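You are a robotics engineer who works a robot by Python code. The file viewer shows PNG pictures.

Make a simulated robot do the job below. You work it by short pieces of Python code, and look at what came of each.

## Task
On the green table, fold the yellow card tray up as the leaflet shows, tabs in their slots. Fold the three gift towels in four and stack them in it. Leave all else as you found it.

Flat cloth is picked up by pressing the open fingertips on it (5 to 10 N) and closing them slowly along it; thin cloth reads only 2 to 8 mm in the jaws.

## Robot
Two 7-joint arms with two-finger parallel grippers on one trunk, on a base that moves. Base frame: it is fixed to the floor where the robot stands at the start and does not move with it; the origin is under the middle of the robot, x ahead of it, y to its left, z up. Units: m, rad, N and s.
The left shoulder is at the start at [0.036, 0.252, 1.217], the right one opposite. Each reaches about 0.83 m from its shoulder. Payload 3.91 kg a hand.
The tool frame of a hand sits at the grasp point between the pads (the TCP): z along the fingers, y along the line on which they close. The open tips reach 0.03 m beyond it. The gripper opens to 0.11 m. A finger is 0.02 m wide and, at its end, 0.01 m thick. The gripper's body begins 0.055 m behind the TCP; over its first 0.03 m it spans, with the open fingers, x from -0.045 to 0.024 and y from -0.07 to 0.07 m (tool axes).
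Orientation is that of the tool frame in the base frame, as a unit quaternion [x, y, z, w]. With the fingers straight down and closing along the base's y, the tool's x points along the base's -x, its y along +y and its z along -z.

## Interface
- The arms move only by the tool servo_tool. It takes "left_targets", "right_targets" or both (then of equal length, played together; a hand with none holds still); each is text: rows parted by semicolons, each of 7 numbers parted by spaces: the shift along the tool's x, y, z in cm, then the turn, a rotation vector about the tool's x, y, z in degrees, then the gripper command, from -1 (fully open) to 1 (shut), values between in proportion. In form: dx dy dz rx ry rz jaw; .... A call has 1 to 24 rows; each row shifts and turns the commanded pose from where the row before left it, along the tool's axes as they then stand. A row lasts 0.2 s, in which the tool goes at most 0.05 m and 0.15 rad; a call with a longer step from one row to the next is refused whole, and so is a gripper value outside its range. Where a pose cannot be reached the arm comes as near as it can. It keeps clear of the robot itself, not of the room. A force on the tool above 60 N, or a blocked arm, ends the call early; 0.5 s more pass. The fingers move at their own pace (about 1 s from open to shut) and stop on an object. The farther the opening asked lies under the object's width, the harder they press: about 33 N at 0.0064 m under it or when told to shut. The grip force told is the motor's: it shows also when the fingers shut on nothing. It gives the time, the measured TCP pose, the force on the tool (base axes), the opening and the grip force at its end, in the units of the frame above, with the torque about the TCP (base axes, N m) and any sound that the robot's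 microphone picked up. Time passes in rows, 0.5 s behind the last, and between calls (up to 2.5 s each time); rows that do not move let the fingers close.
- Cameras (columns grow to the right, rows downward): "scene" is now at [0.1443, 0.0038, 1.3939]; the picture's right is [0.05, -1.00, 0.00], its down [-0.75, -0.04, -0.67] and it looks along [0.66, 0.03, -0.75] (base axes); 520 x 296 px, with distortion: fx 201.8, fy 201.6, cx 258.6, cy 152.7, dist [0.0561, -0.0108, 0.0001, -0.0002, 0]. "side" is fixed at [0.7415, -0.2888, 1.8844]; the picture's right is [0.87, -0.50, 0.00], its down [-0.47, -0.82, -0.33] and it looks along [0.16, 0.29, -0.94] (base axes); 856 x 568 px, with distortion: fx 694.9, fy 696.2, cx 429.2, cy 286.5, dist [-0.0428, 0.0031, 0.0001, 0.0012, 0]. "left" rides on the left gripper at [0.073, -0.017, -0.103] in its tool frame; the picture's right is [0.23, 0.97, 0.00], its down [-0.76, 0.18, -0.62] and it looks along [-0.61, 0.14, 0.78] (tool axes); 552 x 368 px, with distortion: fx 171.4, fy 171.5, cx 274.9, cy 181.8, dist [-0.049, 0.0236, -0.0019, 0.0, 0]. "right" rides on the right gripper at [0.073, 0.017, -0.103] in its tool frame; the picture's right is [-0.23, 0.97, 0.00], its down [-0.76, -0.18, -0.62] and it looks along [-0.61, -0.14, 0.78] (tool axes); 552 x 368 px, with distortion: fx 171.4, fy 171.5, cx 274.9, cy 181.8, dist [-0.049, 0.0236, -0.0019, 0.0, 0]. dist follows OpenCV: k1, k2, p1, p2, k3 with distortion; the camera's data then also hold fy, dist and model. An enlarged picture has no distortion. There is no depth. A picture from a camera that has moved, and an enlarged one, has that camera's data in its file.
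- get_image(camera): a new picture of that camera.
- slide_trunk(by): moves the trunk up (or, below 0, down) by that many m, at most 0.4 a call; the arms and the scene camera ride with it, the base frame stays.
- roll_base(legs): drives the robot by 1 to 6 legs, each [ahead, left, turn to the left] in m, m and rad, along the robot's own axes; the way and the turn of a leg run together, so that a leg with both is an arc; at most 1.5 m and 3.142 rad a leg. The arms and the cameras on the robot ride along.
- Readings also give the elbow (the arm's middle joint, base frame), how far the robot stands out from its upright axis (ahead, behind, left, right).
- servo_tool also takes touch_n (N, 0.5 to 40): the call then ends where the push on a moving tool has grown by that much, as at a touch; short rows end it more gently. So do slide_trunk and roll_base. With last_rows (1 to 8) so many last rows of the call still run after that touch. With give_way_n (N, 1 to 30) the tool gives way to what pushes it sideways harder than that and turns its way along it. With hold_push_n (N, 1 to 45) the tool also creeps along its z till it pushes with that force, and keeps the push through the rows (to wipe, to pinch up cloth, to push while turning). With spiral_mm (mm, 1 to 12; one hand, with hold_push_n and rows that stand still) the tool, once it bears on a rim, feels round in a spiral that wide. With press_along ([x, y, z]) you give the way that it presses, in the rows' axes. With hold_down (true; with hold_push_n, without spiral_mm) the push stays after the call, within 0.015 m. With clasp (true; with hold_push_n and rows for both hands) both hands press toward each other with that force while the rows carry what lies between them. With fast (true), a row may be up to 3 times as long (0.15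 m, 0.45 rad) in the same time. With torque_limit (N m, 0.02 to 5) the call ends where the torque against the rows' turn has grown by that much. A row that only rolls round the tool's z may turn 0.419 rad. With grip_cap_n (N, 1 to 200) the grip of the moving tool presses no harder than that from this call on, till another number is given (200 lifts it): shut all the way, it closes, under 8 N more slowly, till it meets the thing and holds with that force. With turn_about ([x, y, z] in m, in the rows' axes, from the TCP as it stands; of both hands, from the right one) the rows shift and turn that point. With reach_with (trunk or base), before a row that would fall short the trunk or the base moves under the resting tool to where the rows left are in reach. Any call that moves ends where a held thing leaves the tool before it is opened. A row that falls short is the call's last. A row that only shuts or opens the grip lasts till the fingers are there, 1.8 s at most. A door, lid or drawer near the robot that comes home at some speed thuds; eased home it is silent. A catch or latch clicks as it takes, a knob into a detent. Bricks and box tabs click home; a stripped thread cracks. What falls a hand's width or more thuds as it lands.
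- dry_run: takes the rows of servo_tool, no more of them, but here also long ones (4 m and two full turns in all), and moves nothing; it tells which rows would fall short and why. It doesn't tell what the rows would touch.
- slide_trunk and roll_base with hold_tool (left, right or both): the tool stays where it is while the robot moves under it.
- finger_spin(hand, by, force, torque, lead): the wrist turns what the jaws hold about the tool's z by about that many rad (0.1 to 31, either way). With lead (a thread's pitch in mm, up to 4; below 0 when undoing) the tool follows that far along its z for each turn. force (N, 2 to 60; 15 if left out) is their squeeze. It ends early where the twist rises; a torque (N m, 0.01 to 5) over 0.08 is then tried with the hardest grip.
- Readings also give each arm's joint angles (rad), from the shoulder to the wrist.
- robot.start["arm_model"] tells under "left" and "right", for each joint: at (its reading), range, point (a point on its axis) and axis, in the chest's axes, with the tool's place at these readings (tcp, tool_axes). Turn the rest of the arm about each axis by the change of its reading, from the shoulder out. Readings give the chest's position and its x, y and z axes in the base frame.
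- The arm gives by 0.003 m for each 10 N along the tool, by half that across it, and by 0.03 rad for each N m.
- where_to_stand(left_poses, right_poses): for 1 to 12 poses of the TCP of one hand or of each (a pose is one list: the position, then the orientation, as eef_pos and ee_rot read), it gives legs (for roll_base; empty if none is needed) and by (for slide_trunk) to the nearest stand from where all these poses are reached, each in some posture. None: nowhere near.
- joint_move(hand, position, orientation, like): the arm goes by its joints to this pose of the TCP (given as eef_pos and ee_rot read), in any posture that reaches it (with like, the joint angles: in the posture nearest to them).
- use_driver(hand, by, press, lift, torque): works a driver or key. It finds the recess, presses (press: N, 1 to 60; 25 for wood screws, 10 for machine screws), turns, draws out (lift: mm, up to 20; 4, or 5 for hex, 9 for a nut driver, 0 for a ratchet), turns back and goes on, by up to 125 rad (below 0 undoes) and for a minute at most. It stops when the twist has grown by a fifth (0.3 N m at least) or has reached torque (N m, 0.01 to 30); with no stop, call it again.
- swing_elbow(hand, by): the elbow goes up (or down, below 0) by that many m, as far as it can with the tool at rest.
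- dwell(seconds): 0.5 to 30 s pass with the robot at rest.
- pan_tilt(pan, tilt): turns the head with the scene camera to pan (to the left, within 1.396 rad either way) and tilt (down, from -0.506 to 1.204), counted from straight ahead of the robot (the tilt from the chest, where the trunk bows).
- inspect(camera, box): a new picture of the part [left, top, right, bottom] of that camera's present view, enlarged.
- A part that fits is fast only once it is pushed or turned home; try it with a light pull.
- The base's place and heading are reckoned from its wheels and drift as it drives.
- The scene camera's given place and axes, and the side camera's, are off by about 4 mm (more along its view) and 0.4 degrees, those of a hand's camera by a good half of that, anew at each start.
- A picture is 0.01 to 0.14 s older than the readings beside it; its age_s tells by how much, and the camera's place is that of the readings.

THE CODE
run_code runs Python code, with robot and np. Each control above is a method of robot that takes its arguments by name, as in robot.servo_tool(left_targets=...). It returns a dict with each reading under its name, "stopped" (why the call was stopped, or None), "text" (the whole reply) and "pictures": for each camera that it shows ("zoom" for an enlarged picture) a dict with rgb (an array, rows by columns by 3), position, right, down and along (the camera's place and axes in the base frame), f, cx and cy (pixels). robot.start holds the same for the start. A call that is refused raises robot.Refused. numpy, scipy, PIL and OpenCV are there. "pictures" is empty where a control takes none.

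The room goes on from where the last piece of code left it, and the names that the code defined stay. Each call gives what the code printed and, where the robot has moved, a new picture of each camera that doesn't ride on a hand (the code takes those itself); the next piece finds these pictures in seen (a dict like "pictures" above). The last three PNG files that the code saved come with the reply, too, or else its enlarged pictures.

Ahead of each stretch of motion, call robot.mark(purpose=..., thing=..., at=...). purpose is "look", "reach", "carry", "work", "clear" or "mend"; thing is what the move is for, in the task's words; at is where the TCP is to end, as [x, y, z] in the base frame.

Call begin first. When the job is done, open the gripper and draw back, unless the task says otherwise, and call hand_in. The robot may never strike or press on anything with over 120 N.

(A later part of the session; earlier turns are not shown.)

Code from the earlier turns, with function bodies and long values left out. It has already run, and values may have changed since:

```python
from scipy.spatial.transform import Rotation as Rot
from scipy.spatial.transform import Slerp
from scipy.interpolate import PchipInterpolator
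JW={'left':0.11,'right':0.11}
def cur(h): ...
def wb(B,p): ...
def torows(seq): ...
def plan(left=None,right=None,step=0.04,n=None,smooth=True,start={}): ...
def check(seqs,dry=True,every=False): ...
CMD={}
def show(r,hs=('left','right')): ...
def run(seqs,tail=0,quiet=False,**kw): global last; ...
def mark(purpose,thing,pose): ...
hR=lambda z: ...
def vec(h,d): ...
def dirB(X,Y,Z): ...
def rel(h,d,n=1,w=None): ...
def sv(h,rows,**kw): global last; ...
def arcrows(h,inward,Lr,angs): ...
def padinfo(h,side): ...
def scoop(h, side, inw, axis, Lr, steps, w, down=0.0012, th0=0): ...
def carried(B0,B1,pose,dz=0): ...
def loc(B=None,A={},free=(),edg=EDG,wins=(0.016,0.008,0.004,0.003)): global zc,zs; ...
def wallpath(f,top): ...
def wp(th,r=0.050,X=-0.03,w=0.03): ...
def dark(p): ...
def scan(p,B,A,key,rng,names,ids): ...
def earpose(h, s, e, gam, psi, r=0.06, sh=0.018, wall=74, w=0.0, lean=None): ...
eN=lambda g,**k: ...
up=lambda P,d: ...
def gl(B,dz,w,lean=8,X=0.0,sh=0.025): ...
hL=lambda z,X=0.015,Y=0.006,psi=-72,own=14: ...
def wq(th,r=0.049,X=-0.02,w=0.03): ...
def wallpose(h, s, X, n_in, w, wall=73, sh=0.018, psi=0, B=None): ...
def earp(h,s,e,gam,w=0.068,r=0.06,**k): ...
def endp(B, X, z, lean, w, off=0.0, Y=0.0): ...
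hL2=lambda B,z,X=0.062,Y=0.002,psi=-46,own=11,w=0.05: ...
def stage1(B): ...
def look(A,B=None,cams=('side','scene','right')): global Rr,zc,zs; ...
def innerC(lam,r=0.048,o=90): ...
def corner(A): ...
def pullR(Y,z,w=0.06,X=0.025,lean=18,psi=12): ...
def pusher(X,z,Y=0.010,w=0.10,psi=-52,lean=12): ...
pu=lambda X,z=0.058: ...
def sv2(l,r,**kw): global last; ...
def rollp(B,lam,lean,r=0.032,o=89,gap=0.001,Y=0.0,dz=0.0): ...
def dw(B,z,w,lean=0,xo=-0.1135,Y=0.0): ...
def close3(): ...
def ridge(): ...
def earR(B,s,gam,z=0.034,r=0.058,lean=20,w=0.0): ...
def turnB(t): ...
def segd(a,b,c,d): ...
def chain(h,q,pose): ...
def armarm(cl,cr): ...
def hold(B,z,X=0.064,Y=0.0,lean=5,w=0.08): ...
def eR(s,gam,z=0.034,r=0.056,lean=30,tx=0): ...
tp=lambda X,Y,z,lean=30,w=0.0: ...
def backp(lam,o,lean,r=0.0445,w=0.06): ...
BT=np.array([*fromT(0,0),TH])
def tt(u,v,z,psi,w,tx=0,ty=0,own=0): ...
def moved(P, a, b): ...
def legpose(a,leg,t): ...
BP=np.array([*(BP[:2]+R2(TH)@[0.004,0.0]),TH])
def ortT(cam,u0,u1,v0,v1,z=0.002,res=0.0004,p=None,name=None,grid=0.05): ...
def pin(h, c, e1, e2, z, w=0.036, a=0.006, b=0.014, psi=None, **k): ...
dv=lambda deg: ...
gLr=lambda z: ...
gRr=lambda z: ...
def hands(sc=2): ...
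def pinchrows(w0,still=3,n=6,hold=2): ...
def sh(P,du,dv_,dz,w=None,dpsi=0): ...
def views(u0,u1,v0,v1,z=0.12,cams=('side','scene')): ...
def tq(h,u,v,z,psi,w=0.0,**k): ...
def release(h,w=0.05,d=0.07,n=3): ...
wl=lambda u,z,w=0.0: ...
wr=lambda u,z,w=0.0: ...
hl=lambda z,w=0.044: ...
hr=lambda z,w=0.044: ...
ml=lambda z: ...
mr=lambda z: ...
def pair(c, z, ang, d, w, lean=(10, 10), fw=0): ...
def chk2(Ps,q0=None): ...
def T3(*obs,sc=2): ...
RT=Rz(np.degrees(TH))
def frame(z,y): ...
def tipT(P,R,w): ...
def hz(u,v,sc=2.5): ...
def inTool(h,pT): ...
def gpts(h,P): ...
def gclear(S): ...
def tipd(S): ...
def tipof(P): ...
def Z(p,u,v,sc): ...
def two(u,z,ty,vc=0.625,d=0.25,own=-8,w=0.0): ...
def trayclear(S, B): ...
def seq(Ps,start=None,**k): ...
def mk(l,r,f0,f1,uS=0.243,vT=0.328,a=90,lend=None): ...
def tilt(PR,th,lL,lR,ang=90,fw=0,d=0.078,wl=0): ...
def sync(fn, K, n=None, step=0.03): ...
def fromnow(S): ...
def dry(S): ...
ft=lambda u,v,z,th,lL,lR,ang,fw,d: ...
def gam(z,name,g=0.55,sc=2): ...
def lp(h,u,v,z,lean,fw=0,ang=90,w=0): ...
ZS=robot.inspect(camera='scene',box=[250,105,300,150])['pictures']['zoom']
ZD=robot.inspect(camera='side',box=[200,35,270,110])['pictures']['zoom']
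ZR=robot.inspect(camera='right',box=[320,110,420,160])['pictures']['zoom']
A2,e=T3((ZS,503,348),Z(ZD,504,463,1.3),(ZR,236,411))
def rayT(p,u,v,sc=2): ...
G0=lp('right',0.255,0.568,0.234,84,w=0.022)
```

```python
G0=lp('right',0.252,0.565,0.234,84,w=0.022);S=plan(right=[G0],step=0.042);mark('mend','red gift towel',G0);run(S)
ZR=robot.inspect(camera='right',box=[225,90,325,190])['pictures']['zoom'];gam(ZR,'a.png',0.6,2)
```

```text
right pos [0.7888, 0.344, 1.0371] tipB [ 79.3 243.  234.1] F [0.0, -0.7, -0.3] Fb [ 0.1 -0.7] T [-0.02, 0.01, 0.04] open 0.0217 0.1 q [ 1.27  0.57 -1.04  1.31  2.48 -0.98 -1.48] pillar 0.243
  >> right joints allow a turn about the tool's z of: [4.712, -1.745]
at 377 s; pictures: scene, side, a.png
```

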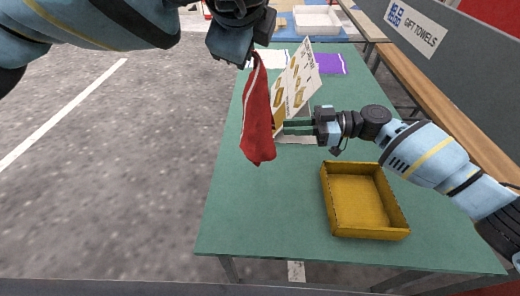

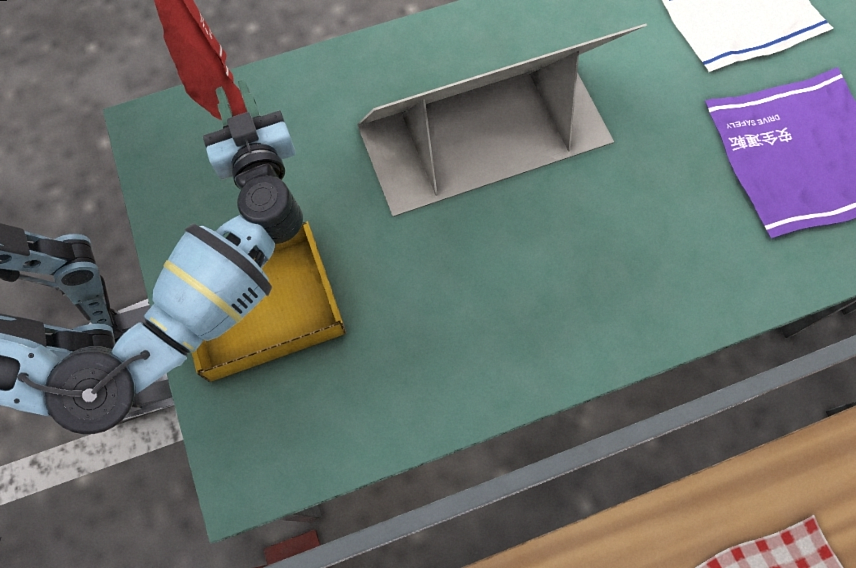

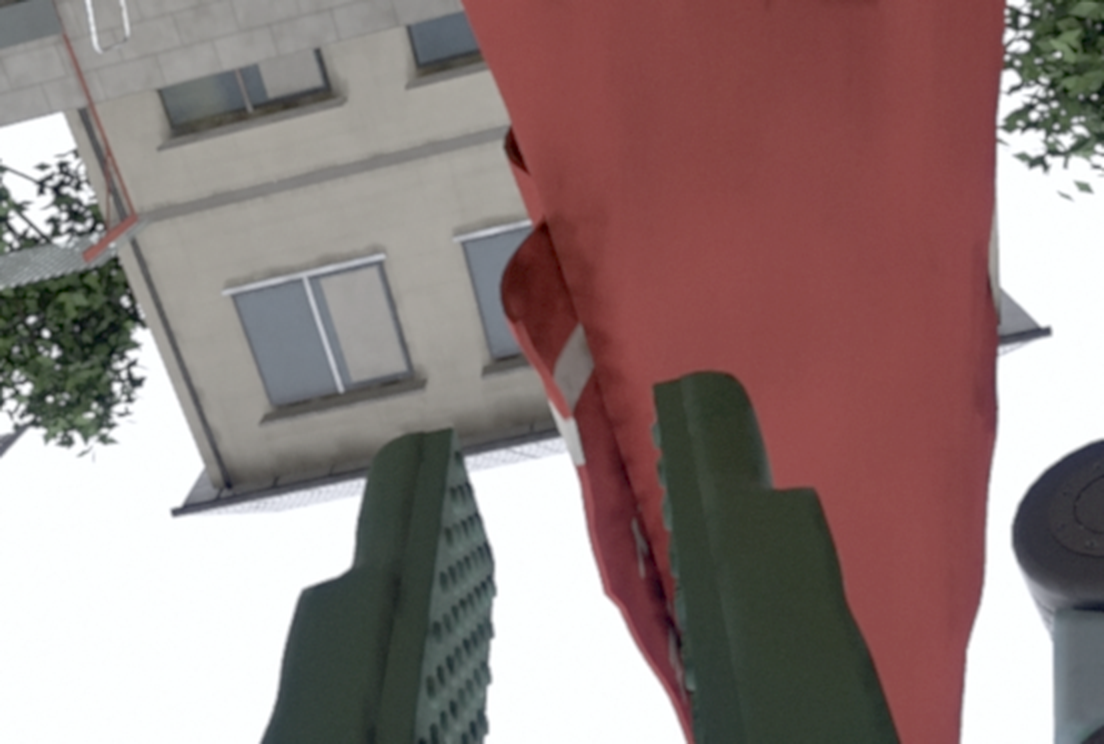

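```python
ZR=robot.inspect(camera='right',box=[225,90,325,190])['pictures']['zoom'];gam(ZR,'a.png',0.6,2)
ZS=robot.inspect(camera='scene',box=[250,105,300,150])['pictures']['zoom'];gam(ZS,'b.png',0.8,2)
```

```text
at 377 s; pictures: a.png, b.png
```

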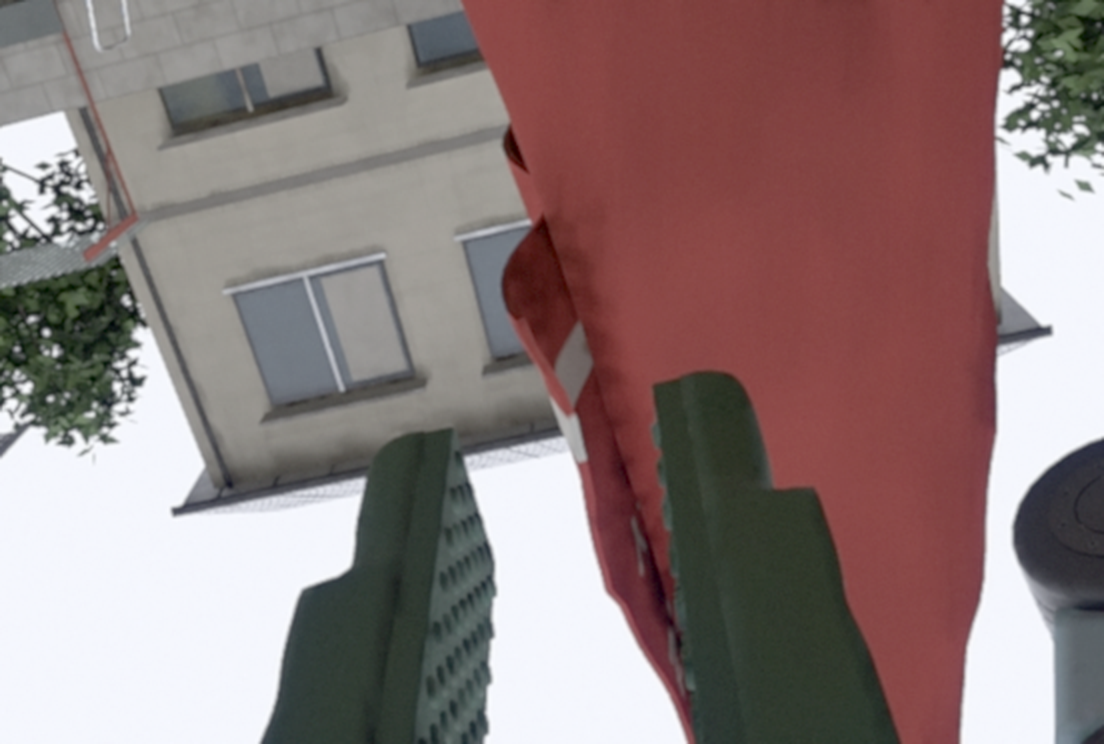

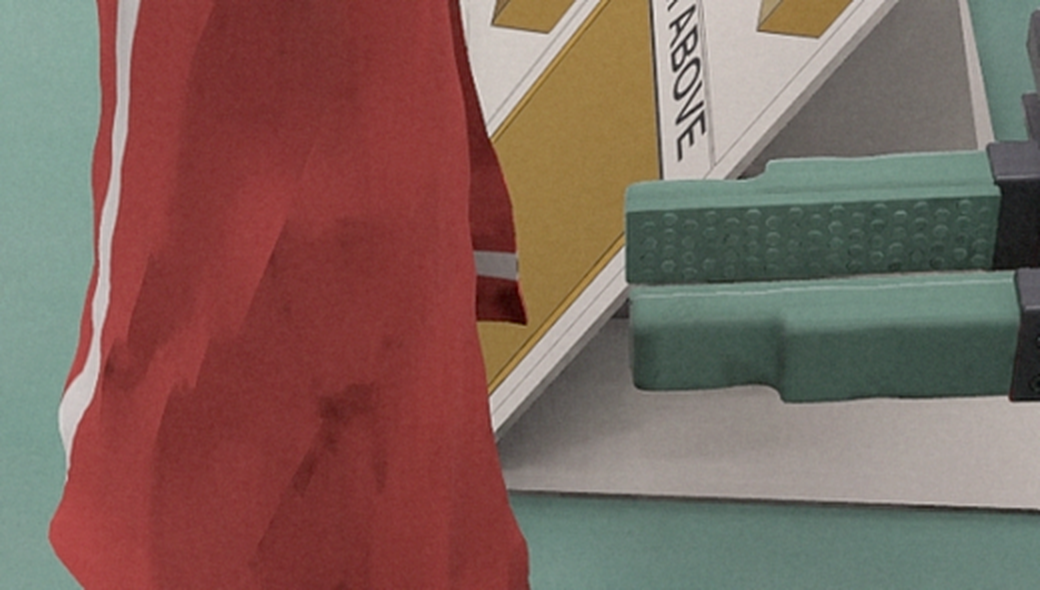

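```python
for nm,a,b in(('corner',(526,324),(509,315)),('stripe',(517,265),(567,430)),('stripe in',(472,262),(585,345))):
    x,e=T3((ZS,*a),(ZR,*b));print(nm,x,e,inTool('right',x))
for u,v in((560,255),(590,350),(620,450),(650,560)):
    o_,d_=rayT(ZR,u,v);print([(o_+d_*(vv-o_[1])/d_[1]).round(3) for vv in(0.595,0.605,0.62)])
print(tipof(cur('right')))
```

```text
corner [0.2554 0.5848 0.2207] [0.0023, 0.0023] [11.4 -3.1 50.1]
stripe [0.2522 0.5881 0.239 ] [0.0028, 0.0028] [-7.1  0.1 51.5]
stripe in [0.2508 0.5982 0.2348] [0.0072, 0.0072] [-4.   1.5 62. ]
[array([0.247, 0.595, 0.215]), array([0.247, 0.605, 0.218]), array([0.249, 0.62 , 0.221])]
[array([0.246, 0.595, 0.229]), array([0.246, 0.605, 0.232]), array([0.247, 0.62 , 0.237])]
[array([0.244, 0.595, 0.244]), array([0.245, 0.605, 0.248]), array([0.246, 0.62 , 0.254])]
[array([0.243, 0.595, 0.262]), array([0.244, 0.605, 0.267]), array([0.245, 0.62 , 0.275])]
[0.2523 0.566  0.2341]
at 377 s; pictures: none, as the robot has not moved
```

```python
G=lp('right',0.256,0.608,0.2325,84,w=0.022);G1=lp('right',0.256,0.582,0.233,84,w=0.022)
S=plan(right=[G1,G],n=3);mark('mend','red gift towel',G)
last=robot.servo_tool(right_targets=';'.join(torows(S['right'])+['0 0 0 0 0 0 1']));JW['right']=0;CMD['right']=(G[0],G[1],0);show(last)
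ZR=robot.inspect(camera='right',box=[225,100,325,200])['pictures']['zoom'];gam(ZR,'a.png',0.6,2)
ZS=robot.inspect(camera='scene',box=[250,105,300,150])['pictures']['zoom'];gam(ZS,'b.png',0.8,2)
```

```text
left pos [0.7552, 0.4646, 1.2579] tipB [ 47.9 326.8 436.6] F [-0.2, 0.1, -0.7] Fb [-0.2  0.1] T [-0.05, -0.05, 0.03] open 0.0019 32.6 q [ 2.1   0.35 -1.29  1.86 -2.05  1.77  2.61] pillar 0.992
right pos [0.7987, 0.3853, 1.0355] tipB [ 82.4 285.3 232.4] F [-0.1, -0.9, -0.3] Fb [ 0.  -0.9] T [-0.03, 0.01, 0.05] open 0.0018 32.8 q [ 1.28  0.48 -1.06  1.28  2.44 -0.92 -1.44] pillar 0.270
  >> right joints allow a turn about the tool's z of: [4.538, -1.745]
at 379 s; pictures: scene, side, a.png, b.png
```

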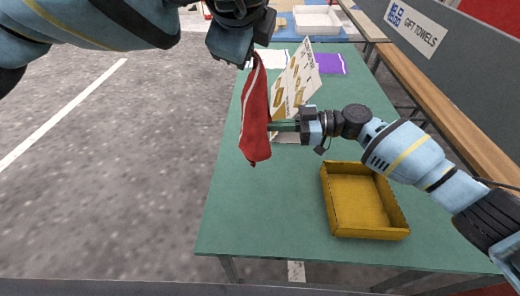

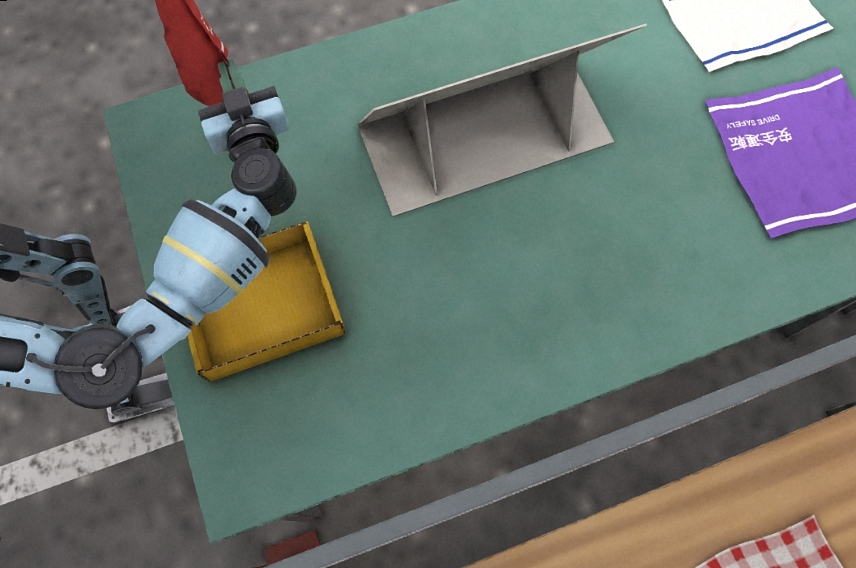

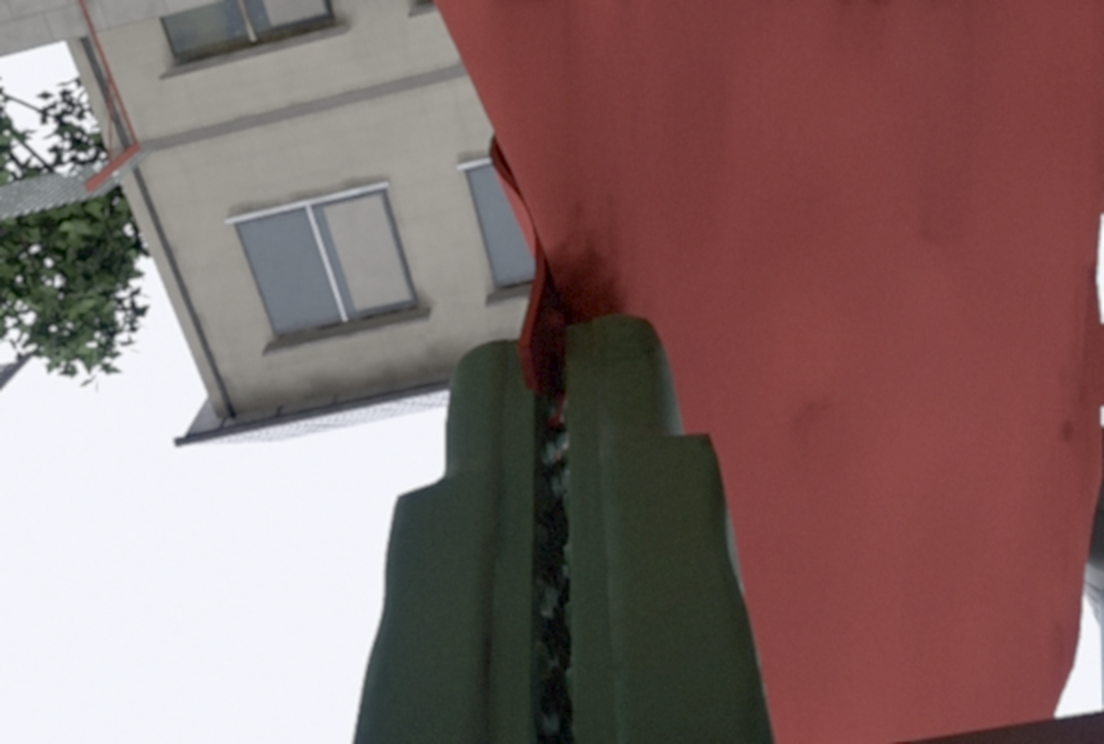

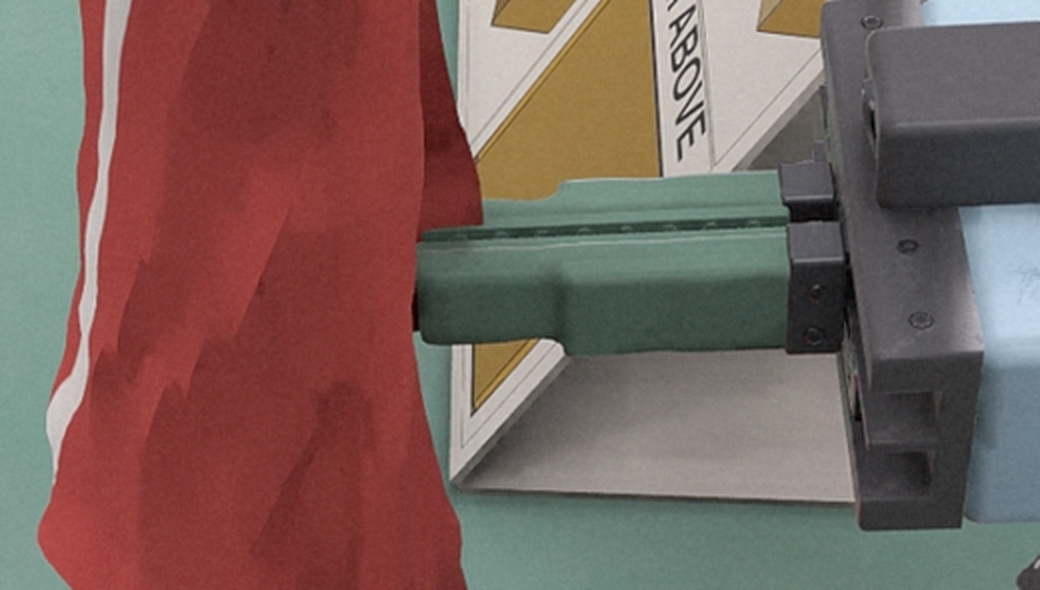

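```python
def nf(v,z,fw,uc=0.172,d=0.243,lL=-12,lR=10,ang=0,w=0): return pair((uc,v),z,ang,d,w,(lL,lR),fw)
Lw=[lp('left',0.225,0.70,0.385,5,-28,ang=72),nf(0.625,0.31,-5,0.18,0.238,-8,15,42)['left'],nf(0.64,0.30,3,ang=12)['left'],nf(0.655,0.298,3)['left']]
Rw=[lp('right',0.20,0.535,0.255,48,-3,ang=75),nf(0.625,0.31,-5,0.18,0.238,-8,15,42)['right'],nf(0.64,0.30,3,ang=12)['right'],nf(0.655,0.298,3)['right']]
def both(Ls,Rs,n=None,step=0.035,start=None):
    # waypoints reached by the two hands at the same moments
    st=start or {h:cur(h) for h in('left','right')};W={'left':[st['left']]+list(Ls),'right':[st['right']]+list(Rs)}
    seg=[max(max(np.linalg.norm(W[h][i][0]-W[h][i+1][0]),Rot.from_matrix(W[h][i][1].T@W[h][i+1][1]).magnitude()/3) for h in W) for i in range(len(Ls))]
    t=np.r_[0,np.cumsum(np.maximum(seg,1e-4))];n=n or int(np.ceil(t[-1]/step));s=np.linspace(0,t[-1],n+1);out={}
    for h,w in W.items():
        T=PchipInterpolator(t,np.array([p[0]+p[1][:,2]*0.03 for p in w]))(s);Rr=Slerp(t,Rot.from_matrix([p[1] for p in w]))(s).as_matrix();ww=np.interp(s,t,[p[2] for p in w])
        out[h]=[(T[i]-Rr[i][:,2]*0.03,Rr[i],float(ww[i])) for i in range(n+1)]
    return out
S=both(Lw,Rw,n=22);gclear(S);print(tipd(S));q=chk2([{h:S[h][i] for h in S} for i in range(0,23,4)]+[{h:S[h][-1] for h in S}])
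lay=[nf(0.63,0.262,3),nf(0.585,0.235,3),nf(0.52,0.175,2),nf(0.455,0.105,0),nf(0.49,0.085,-10),nf(0.56,0.058,-22),nf(0.605,0.022,-30)]
_=chk2(lay,q);S2=both([p['left'] for p in lay],[p['right'] for p in lay],n=16,start={h:S[h][-1] for h in S});trayclear(S2,BP)
dry({h:S[h][::3]+S2[h] for h in S})
```

```text
hand-hand min 0.130 at 21; lowest body 0.150
[0.211 0.208 0.208 0.21  0.213 0.214 0.214 0.21  0.205 0.203 0.203 0.208 0.215 0.225 0.233 0.24  0.242 0.242 0.242 0.243 0.243 0.243 0.243]
err 0.0000 0.0000 ext 0.432 0.549 armarm 0.318 pillar 0.270 [ 2.1   0.35 -1.29  1.86 -2.05  1.77  2.61] [ 1.28  0.48 -1.06  1.28  2.44 -0.92 -1.45]
err 0.0001 0.0002 ext 0.432 0.467 armarm 0.313 pillar 0.186 [ 1.99  0.5  -1.19  1.86 -1.87  1.68  2.51] [ 1.57  0.79 -1.38  1.7   2.1  -0.69 -0.87]
err 0.0001 0.0000 ext 0.461 0.396 armarm 0.282 pillar 0.176 [ 1.93  0.52 -1.18  1.73 -1.73  1.65  2.32] [ 2.04  0.83 -1.76  2.    1.67 -0.73 -0.07]
err 0.0001 0.0001 ext 0.508 0.354 armarm 0.252 pillar 0.217 [ 1.93  0.42 -1.28  1.51 -1.71  1.71  1.96] [ 2.37  0.67 -1.87  2.16  1.63 -1.01  0.58]
err 0.0001 0.0000 ext 0.546 0.364 armarm 0.247 pillar 0.282 [ 1.95  0.3  -1.37  1.3  -1.72  1.76  1.58] [ 2.46  0.45 -1.85  2.13  1.8  -1.21  1.  ]
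err 0.0000 0.0002 ext 0.569 0.388 armarm 0.204 pillar 0.347 [ 1.97  0.16 -1.42  1.15 -1.76  1.74  1.16] [ 2.46  0.25 -1.83  2.03  1.89 -1.18  1.49]
err 0.0000 0.0000 ext 0.569 0.415 armarm 0.179 pillar 0.397 [ 1.97  0.16 -1.42  1.16 -1.75  1.69  0.97] [ 2.48  0.1  -1.83  1.93  1.92 -1.19  1.72]
err 0.0000 0.0000 ext 0.574 0.391 armarm 0.183 pillar 0.381 [ 1.92  0.1  -1.45  1.13 -1.78  1.64  0.99] [ 2.45  0.15 -1.91  2.02  1.83 -1.11  1.77]
err 0.0001 0.0001 ext 0.591 0.359 armarm 0.183 pillar 0.344 [ 1.88 -0.03 -1.47  0.99 -1.81  1.59  1.  ] [ 2.43  0.26 -1.99  2.15  1.73 -1.06  1.79]
err 0.0000 0.0000 ext 0.622 0.324 armarm 0.176 pillar 0.302 [ 1.8  -0.26 -1.52  0.69 -1.86  1.47  0.95] [ 2.38  0.38 -2.18  2.27  1.5  -0.98  1.83]
err 0.1924 0.0000 ext 0.641 0.314 armarm 0.240 pillar 0.268 [ 1.68 -0.38 -1.53  0.05 -1.86  1.27  0.72] [ 2.28  0.48 -2.38  2.31  1.22 -0.92  1.87]
err 1.3460 0.0000 ext 0.641 0.352 armarm 0.016 pillar 0.355 [-1.13 -0.38 -2.55  0.05 -2.84 -1.99  2.98] [ 2.2   0.22 -2.33  2.17  1.34 -1.05  1.93]
err 1.3709 0.0000 ext 0.641 0.433 armarm 0.017 pillar 0.471 [-1.13 -0.38 -2.55  0.05 -2.84 -1.99  2.98] [ 2.08 -0.13 -2.28  1.85  1.55 -1.23  1.89]
err 1.3960 0.0000 ext 0.641 0.503 armarm 0.038 pillar 0.538 [-1.13 -0.38 -2.55  0.05 -2.84 -1.99  2.98] [ 1.93 -0.35 -2.32  1.53  1.64 -1.35  1.79]
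tray clearance 0.047 ('right', 10, array([-0.113,  0.127,  0.098]))
left hand would fall short: row 15, 16, 17, 18 (row 15: the arm would meet the robot's body; short by 0.011 m and 0.0 rad; another posture of the arm reaches the last pose; with reach_with the robot looks for a place from which the rows are in reach)
at 379 s; pictures: scene, side
```

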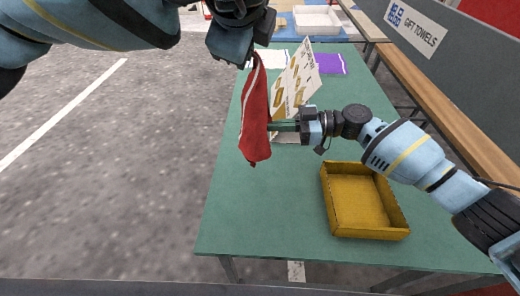

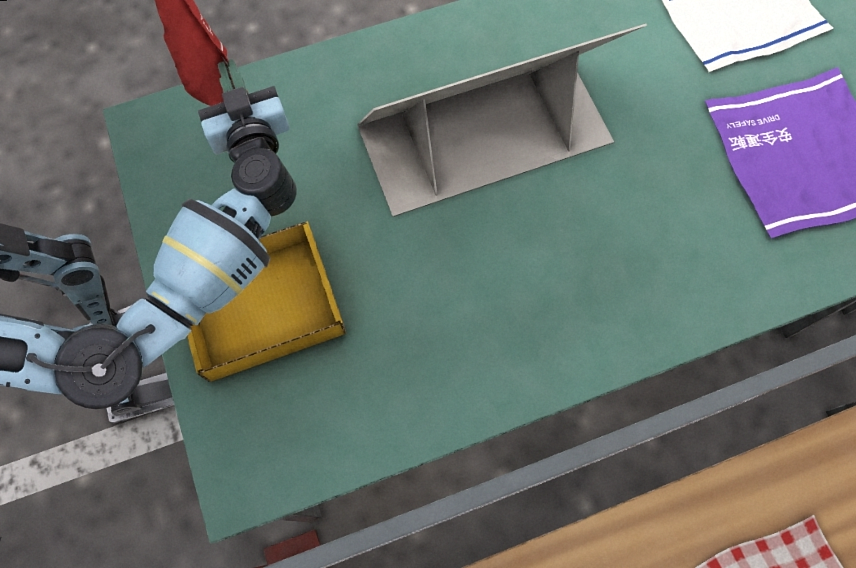

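```python
def mkL(ang,oc,lL,lR,f1,f2L,f2R):
    # oc: middle of the open edge; s: way from it towards the fold side
    e=dv(ang-90);g=lambda s,z,fw: pair(np.array(oc)+s*e,z,ang,0.243,0,(lL,lR),fw)
    lay=[g(-0.055,0.297,-2),g(-0.03,0.268,-4),g(0.012,0.247,-6),g(0.08,0.19,f1*0.8),g(0.165,0.105,f1)]
    ret=[g(0.13,0.088,f1-2),{'left':g(0.065,0.058,f2L*.85)['left'],'right':g(0.065,0.058,f2R*.85)['right']},{'left':g(0.02,0.022,f2L)['left'],'right':g(0.02,0.022,f2R)['right']}]
    return g,lay,ret
for args in((8,(0.165,0.665),-15,5,-10,-28,-22),(8,(0.165,0.645),-18,3,-12,-28,-22),(12,(0.16,0.655),-15,5,-12,-28,-24)):
    g,lay,ret=mkL(*args)
    Lw=[lp('left',0.225,0.70,0.385,5,-28,ang=72),nf(0.645,0.31,-5,0.18,0.238,-8,15,45)['left'],lay[0]['left']]
    Rw=[lp('right',0.20,0.545,0.255,48,-3,ang=75),nf(0.645,0.31,-5,0.18,0.238,-8,15,45)['right'],lay[0]['right']]
    S=both(Lw,Rw,n=8);S2=both([p['left'] for p in lay[1:]+ret],[p['right'] for p in lay[1:]+ret],n=15,start=lay[0])
    print(args);dry({h:S[h]+S2[h][1:] for h in S});q=chk2([{h:S[h][i] for h in S} for i in(2,4,6,8)]+[lay[2],lay[4],ret[1],ret[2]])
```

```text
(8, (0.165, 0.665), -15, 5, -10, -28, -22)
every row is in reach
err 0.0000 0.0000 ext 0.439 0.444 armarm 0.299 pillar 0.180 [ 1.96  0.52 -1.17  1.83 -1.82  1.66  2.48] [ 1.75  0.81 -1.55  1.8   1.96 -0.64 -0.63]
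err 0.0000 0.0000 ext 0.486 0.369 armarm 0.257 pillar 0.226 [ 1.92  0.5  -1.24  1.62 -1.71  1.69  2.1 ] [ 2.49  0.63 -2.12  2.11  1.72 -0.69  0.35]
err 0.0001 0.0000 ext 0.527 0.380 armarm 0.245 pillar 0.327 [ 1.94  0.4  -1.35  1.41 -1.72  1.76  1.64] [ 2.67  0.3  -2.06  2.07  1.98 -1.    0.87]
err 0.0001 0.0000 ext 0.514 0.465 armarm 0.178 pillar 0.476 [ 1.93  0.45 -1.37  1.48 -1.76  1.66  1.14] [ 2.64 -0.14 -1.97  1.71  2.26 -1.11  1.39]
err 0.0001 0.0001 ext 0.529 0.424 armarm 0.183 pillar 0.450 [ 1.84  0.32 -1.4   1.4  -1.83  1.54  1.21] [ 2.62 -0.07 -2.1   1.89  2.15 -1.01  1.43]
err 0.0000 0.0002 ext 0.611 0.367 armarm 0.173 pillar 0.408 [ 1.64 -0.14 -1.5   0.82 -1.97  1.23  1.16] [ 2.45  0.03 -2.55  2.12  1.66 -0.69  1.61]
err 0.0002 0.0000 ext 0.546 0.446 armarm 0.185 pillar 0.522 [ 1.5   0.31 -1.48  1.3  -1.98  0.97  1.21] [ 2.26 -0.31 -2.44  1.8   1.82 -0.9   1.66]
err 0.0001 0.0007 ext 0.539 0.495 armarm 0.178 pillar 0.546 [ 1.41  0.44 -1.47  1.34 -1.95  0.83  1.12] [ 2.04 -0.38 -2.37  1.57  1.75 -1.11  1.66]
(8, (0.165, 0.645), -18, 3, -12, -28, -22)
every row is in reach
err 0.0000 0.0000 ext 0.439 0.444 armarm 0.299 pillar 0.180 [ 1.96  0.52 -1.17  1.83 -1.82  1.66  2.48] [ 1.75  0.81 -1.55  1.81  1.96 -0.64 -0.63]
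err 0.0000 0.0000 ext 0.487 0.369 armarm 0.257 pillar 0.228 [ 1.92  0.5  -1.24  1.61 -1.71  1.69  2.09] [ 2.5   0.62 -2.13  2.11  1.73 -0.69  0.36]
err 0.0001 0.0000 ext 0.525 0.381 armarm 0.242 pillar 0.328 [ 1.94  0.4  -1.35  1.42 -1.73  1.75  1.64] [ 2.68  0.3  -2.06  2.06  1.99 -1.    0.87]
err 0.0001 0.0000 ext 0.509 0.456 armarm 0.168 pillar 0.459 [ 1.93  0.42 -1.39  1.5  -1.81  1.64  1.2 ] [ 2.64 -0.09 -1.99  1.75  2.28 -1.11  1.36]
err 0.0001 0.0001 ext 0.526 0.416 armarm 0.171 pillar 0.433 [ 1.85  0.29 -1.42  1.41 -1.88  1.52  1.26] [ 2.62 -0.02 -2.13  1.92  2.17 -1.01  1.38]
err 0.0000 0.0002 ext 0.609 0.368 armarm 0.161 pillar 0.389 [ 1.63 -0.16 -1.51  0.84 -2.02  1.18  1.22] [ 2.43  0.09 -2.55  2.11  1.68 -0.76  1.54]
err 0.0001 0.0000 ext 0.545 0.438 armarm 0.172 pillar 0.501 [ 1.51  0.27 -1.52  1.31 -2.07  0.95  1.31] [ 2.24 -0.24 -2.44  1.83  1.8  -0.92  1.64]
err 0.0001 0.0002 ext 0.535 0.486 armarm 0.168 pillar 0.545 [ 1.42  0.41 -1.51  1.36 -2.06  0.81  1.25] [ 2.1  -0.38 -2.43  1.62  1.83 -1.02  1.63]
(12, (0.16, 0.655), -15, 5, -12, -28, -24)
every row is in reach
err 0.0000 0.0000 ext 0.438 0.447 armarm 0.300 pillar 0.181 [ 1.96  0.52 -1.17  1.83 -1.83  1.66  2.49] [ 1.72  0.81 -1.52  1.79  1.98 -0.65 -0.66]
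err 0.0000 0.0000 ext 0.484 0.373 armarm 0.258 pillar 0.217 [ 1.92  0.5  -1.23  1.63 -1.71  1.69  2.12] [ 2.43  0.66 -2.07  2.09  1.69 -0.7   0.31]
err 0.0002 0.0000 ext 0.526 0.376 armarm 0.246 pillar 0.313 [ 1.94  0.4  -1.35  1.41 -1.71  1.77  1.69] [ 2.64  0.35 -2.03  2.08  1.93 -1.03  0.83]
err 0.0001 0.0000 ext 0.506 0.445 armarm 0.188 pillar 0.453 [ 1.93  0.45 -1.38  1.52 -1.77  1.68  1.24] [ 2.62 -0.07 -1.94  1.8   2.2  -1.12  1.38]
err 0.0001 0.0001 ext 0.524 0.407 armarm 0.191 pillar 0.425 [ 1.85  0.32 -1.41  1.42 -1.84  1.56  1.3 ] [ 2.59  0.01 -2.08  1.96  2.08 -1.03  1.4 ]
err 0.0000 0.0002 ext 0.611 0.366 armarm 0.180 pillar 0.391 [ 1.64 -0.14 -1.49  0.82 -1.98  1.21  1.23] [ 2.43  0.09 -2.55  2.12  1.6  -0.75  1.54]
err 0.0001 0.0000 ext 0.541 0.434 armarm 0.190 pillar 0.511 [ 1.5   0.31 -1.5   1.33 -2.03  0.98  1.33] [ 2.25 -0.27 -2.43  1.85  1.73 -0.93  1.65]
err 0.0001 0.0002 ext 0.530 0.481 armarm 0.187 pillar 0.545 [ 1.41  0.45 -1.49  1.39 -2.03  0.84  1.27] [ 2.07 -0.38 -2.4   1.64  1.72 -1.09  1.65]
at 379 s; pictures: scene, side
```

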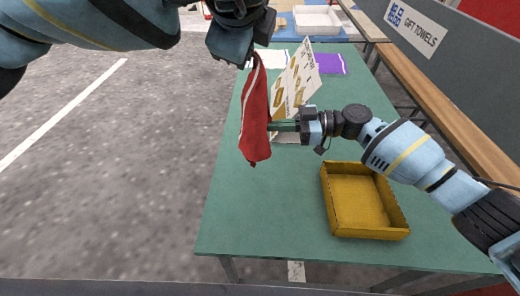

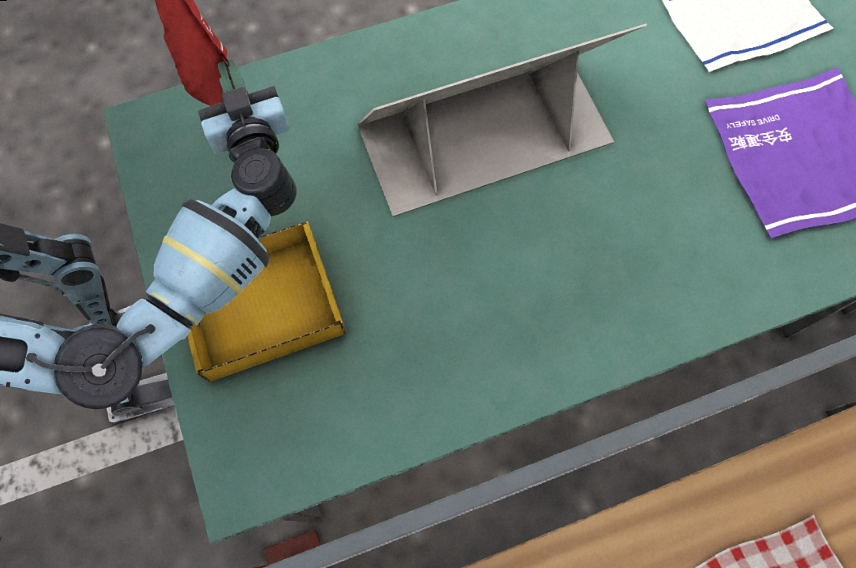

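```python
OC=(0.165,0.648);ANG=8
g,lay,ret=mkL(ANG,OC,-16,4,-12,-28,-22)
Lw=[lp('left',0.225,0.70,0.385,5,-28,ang=72),nf(0.645,0.315,-5,0.18,0.238,-8,15,45)['left'],lay[0]['left']]
Rw=[lp('right',0.20,0.545,0.255,48,-3,ang=75),nf(0.645,0.315,-5,0.18,0.238,-8,15,45)['right'],lay[0]['right']]
S=both(Lw,Rw,n=22);gclear(S);print(tipd(S))
if dry(S):
    mark('mend','red gift towel',lay[0]['right']);run(S);hands()
    ZD=robot.inspect(camera='side',box=[60,0,320,200])['pictures']['zoom'];gam(ZD,'a.png',0.9,1.3)
```

```text
hand-hand min 0.084 at 22; lowest body 0.150
[0.211 0.208 0.206 0.205 0.205 0.205 0.205 0.204 0.202 0.201 0.202 0.207 0.214 0.223 0.232 0.238 0.241 0.242 0.241 0.241 0.24  0.241 0.243]
every row is in reach
left pos [0.8349, 0.5224, 1.1308] tipB [104.4 396.9 302. ] F [0.0, 0.5, -0.2] Fb [-0.1  0.5] T [-0.07, 0.01, 0.03] open 0.0019 33.1 q [ 1.92  0.41 -1.37  1.47 -1.79  1.66  1.16] pillar 1.013
right pos [0.5974, 0.5268, 1.1239] tipB [-136.9  361.9  294. ] F [-0.2, -0.1, -0.3] Fb [-0.2 -0.1] T [0.0, -0.03, 0.04] open 0.0018 33.1 q [ 2.34 -0.01 -1.71  1.76  1.95 -1.39  1.56] pillar 0.436
  >> left joints allow a turn about the tool's z of: [4.189, -1.92]
  >> right joints allow a turn about the tool's z of: [1.571, -4.538]
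at 385 s; pictures: scene, side, l.png, r.png, a.png
```

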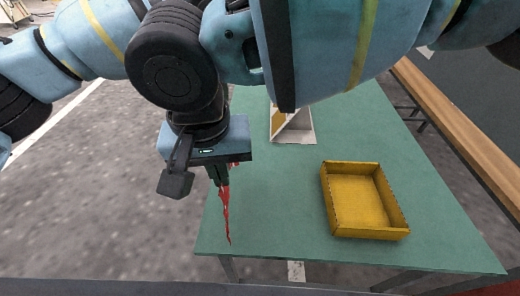

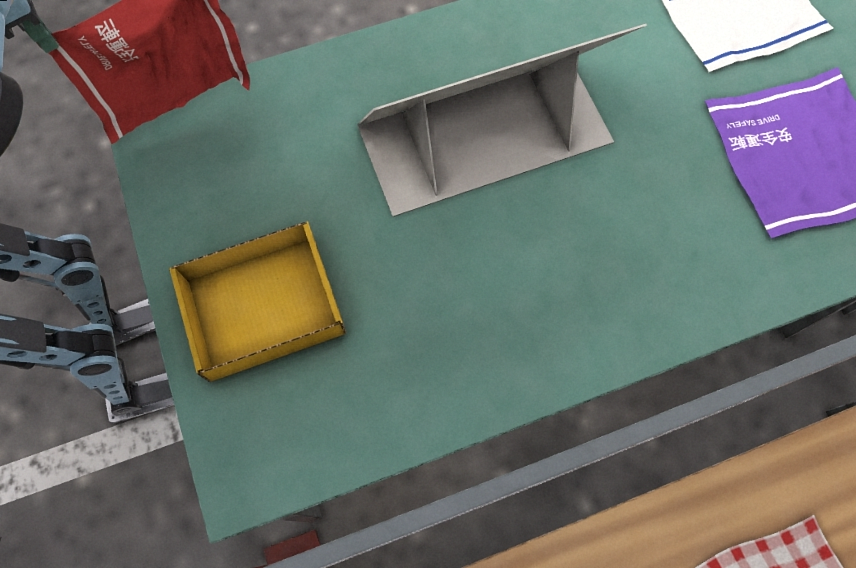

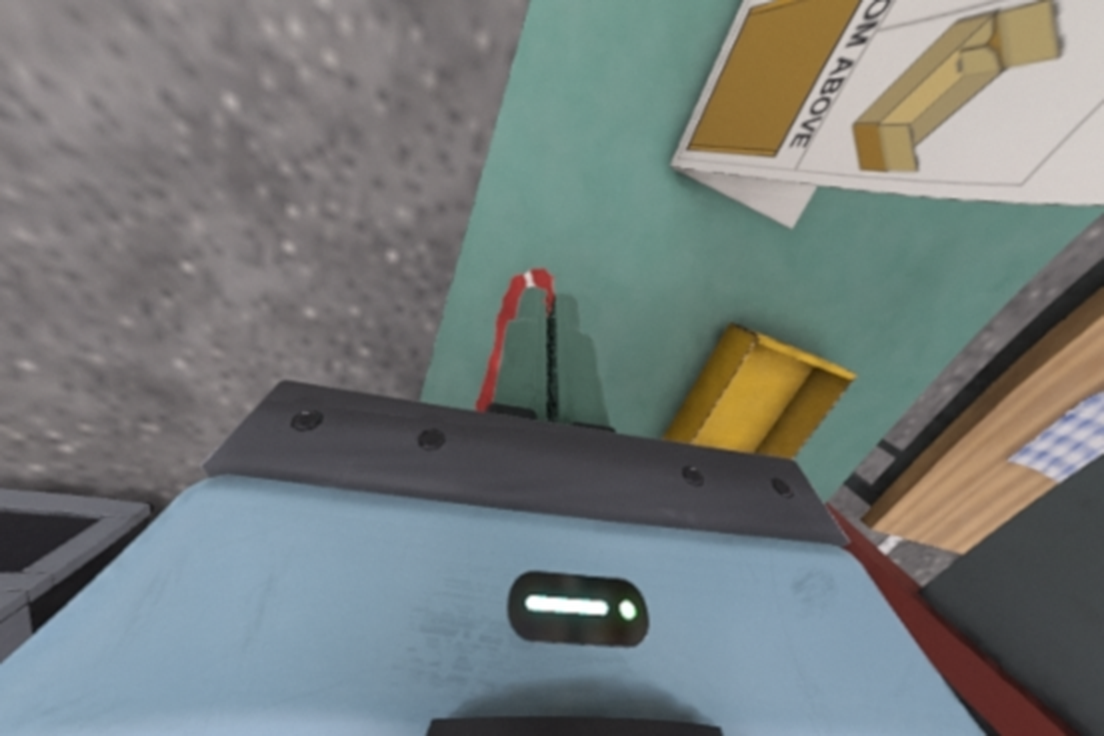

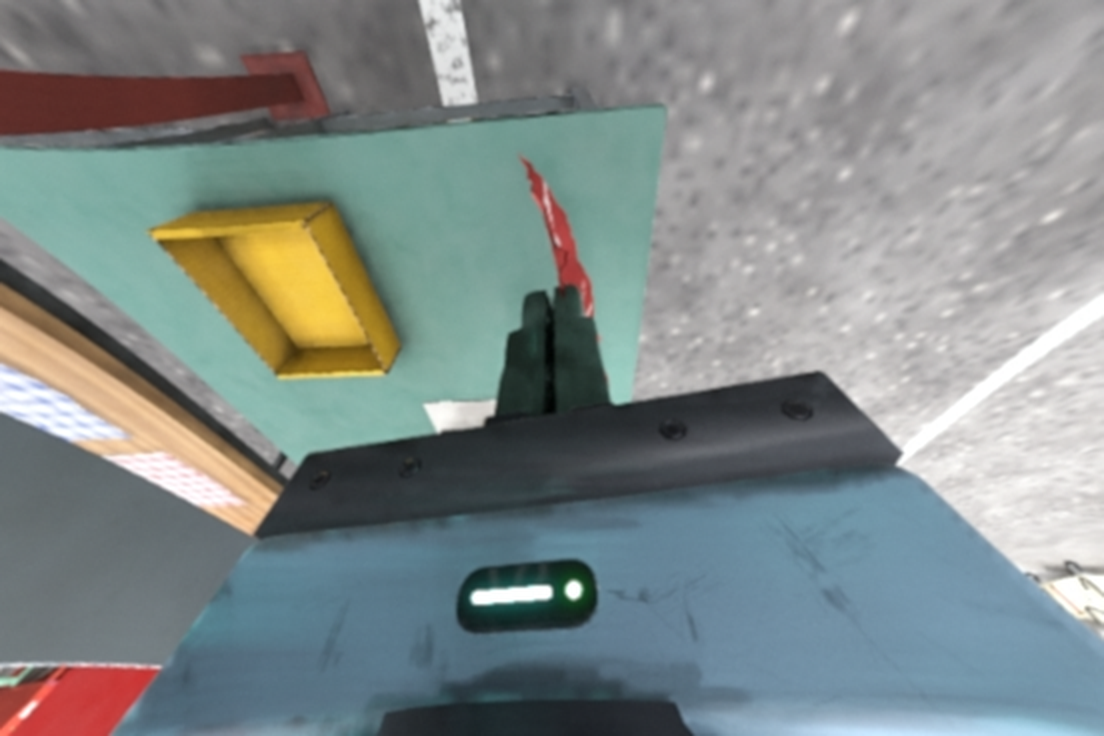

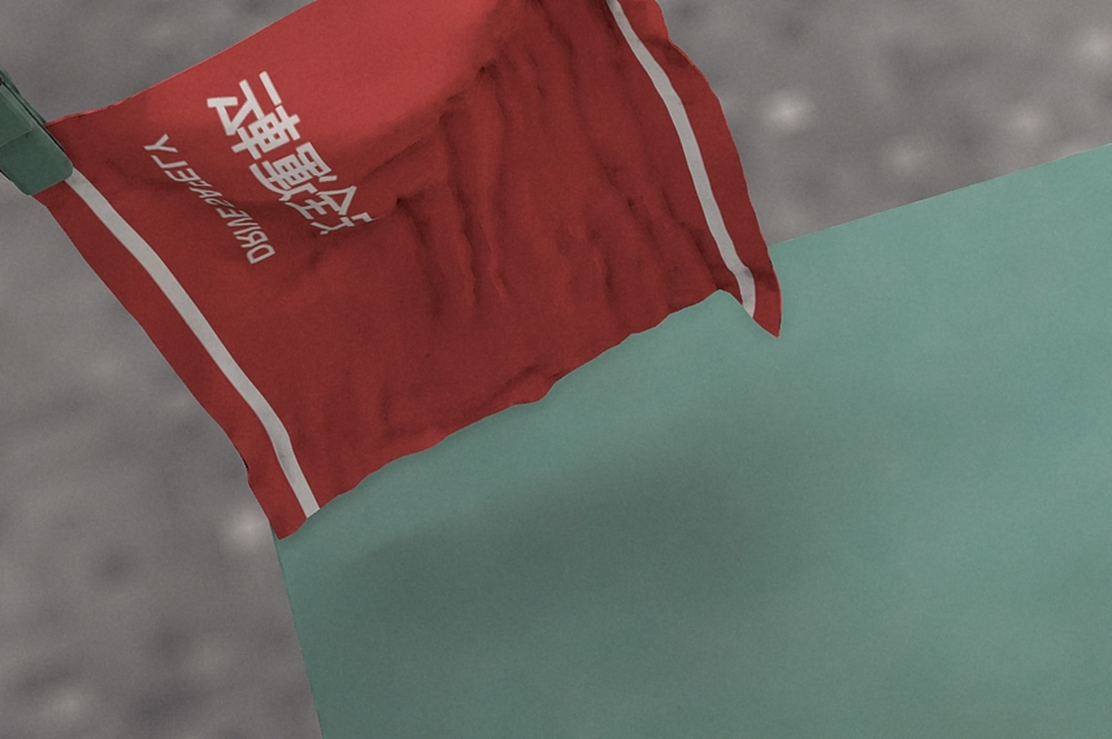

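```python
ZD=robot.inspect(camera='side',box=[60,0,320,200])['pictures']['zoom'];gam(ZD,'a.png',0.9,1.3)
ZR=robot.inspect(camera='right',box=[240,60,320,180])['pictures']['zoom'];gam(ZR,'b.png',0.8,2)
ZL=robot.inspect(camera='left',box=[225,115,305,210])['pictures']['zoom'];gam(ZL,'c.png',0.8,2)
pr=robot.get_image(camera='right')['pictures']['right']
print('C2',T3(Z(ZD,280,540,1.3),(pr,522,155)))
for u,v in((440,442),(545,395),(720,290),(778,337)):
    o_,d_=rayT(ZD,u,v,1.3);print([(o_+d_*(z-o_[2])/d_[2]).round(3) for z in(0.02,0.04,0.06)])
```

```text
C2 (array([0.0195, 0.6564, 0.0729]), [0.0012, 0.0012])
[array([0.091, 0.723, 0.02 ]), array([0.095, 0.708, 0.04 ]), array([0.099, 0.693, 0.06 ])]
[array([0.146, 0.732, 0.02 ]), array([0.149, 0.716, 0.04 ]), array([0.152, 0.701, 0.06 ])]
[array([0.244, 0.761, 0.02 ]), array([0.245, 0.745, 0.04 ]), array([0.246, 0.729, 0.06 ])]
[array([0.264, 0.724, 0.02 ]), array([0.265, 0.709, 0.04 ]), array([0.265, 0.693, 0.06 ])]
at 387 s; pictures: a.png, b.png, c.png
```

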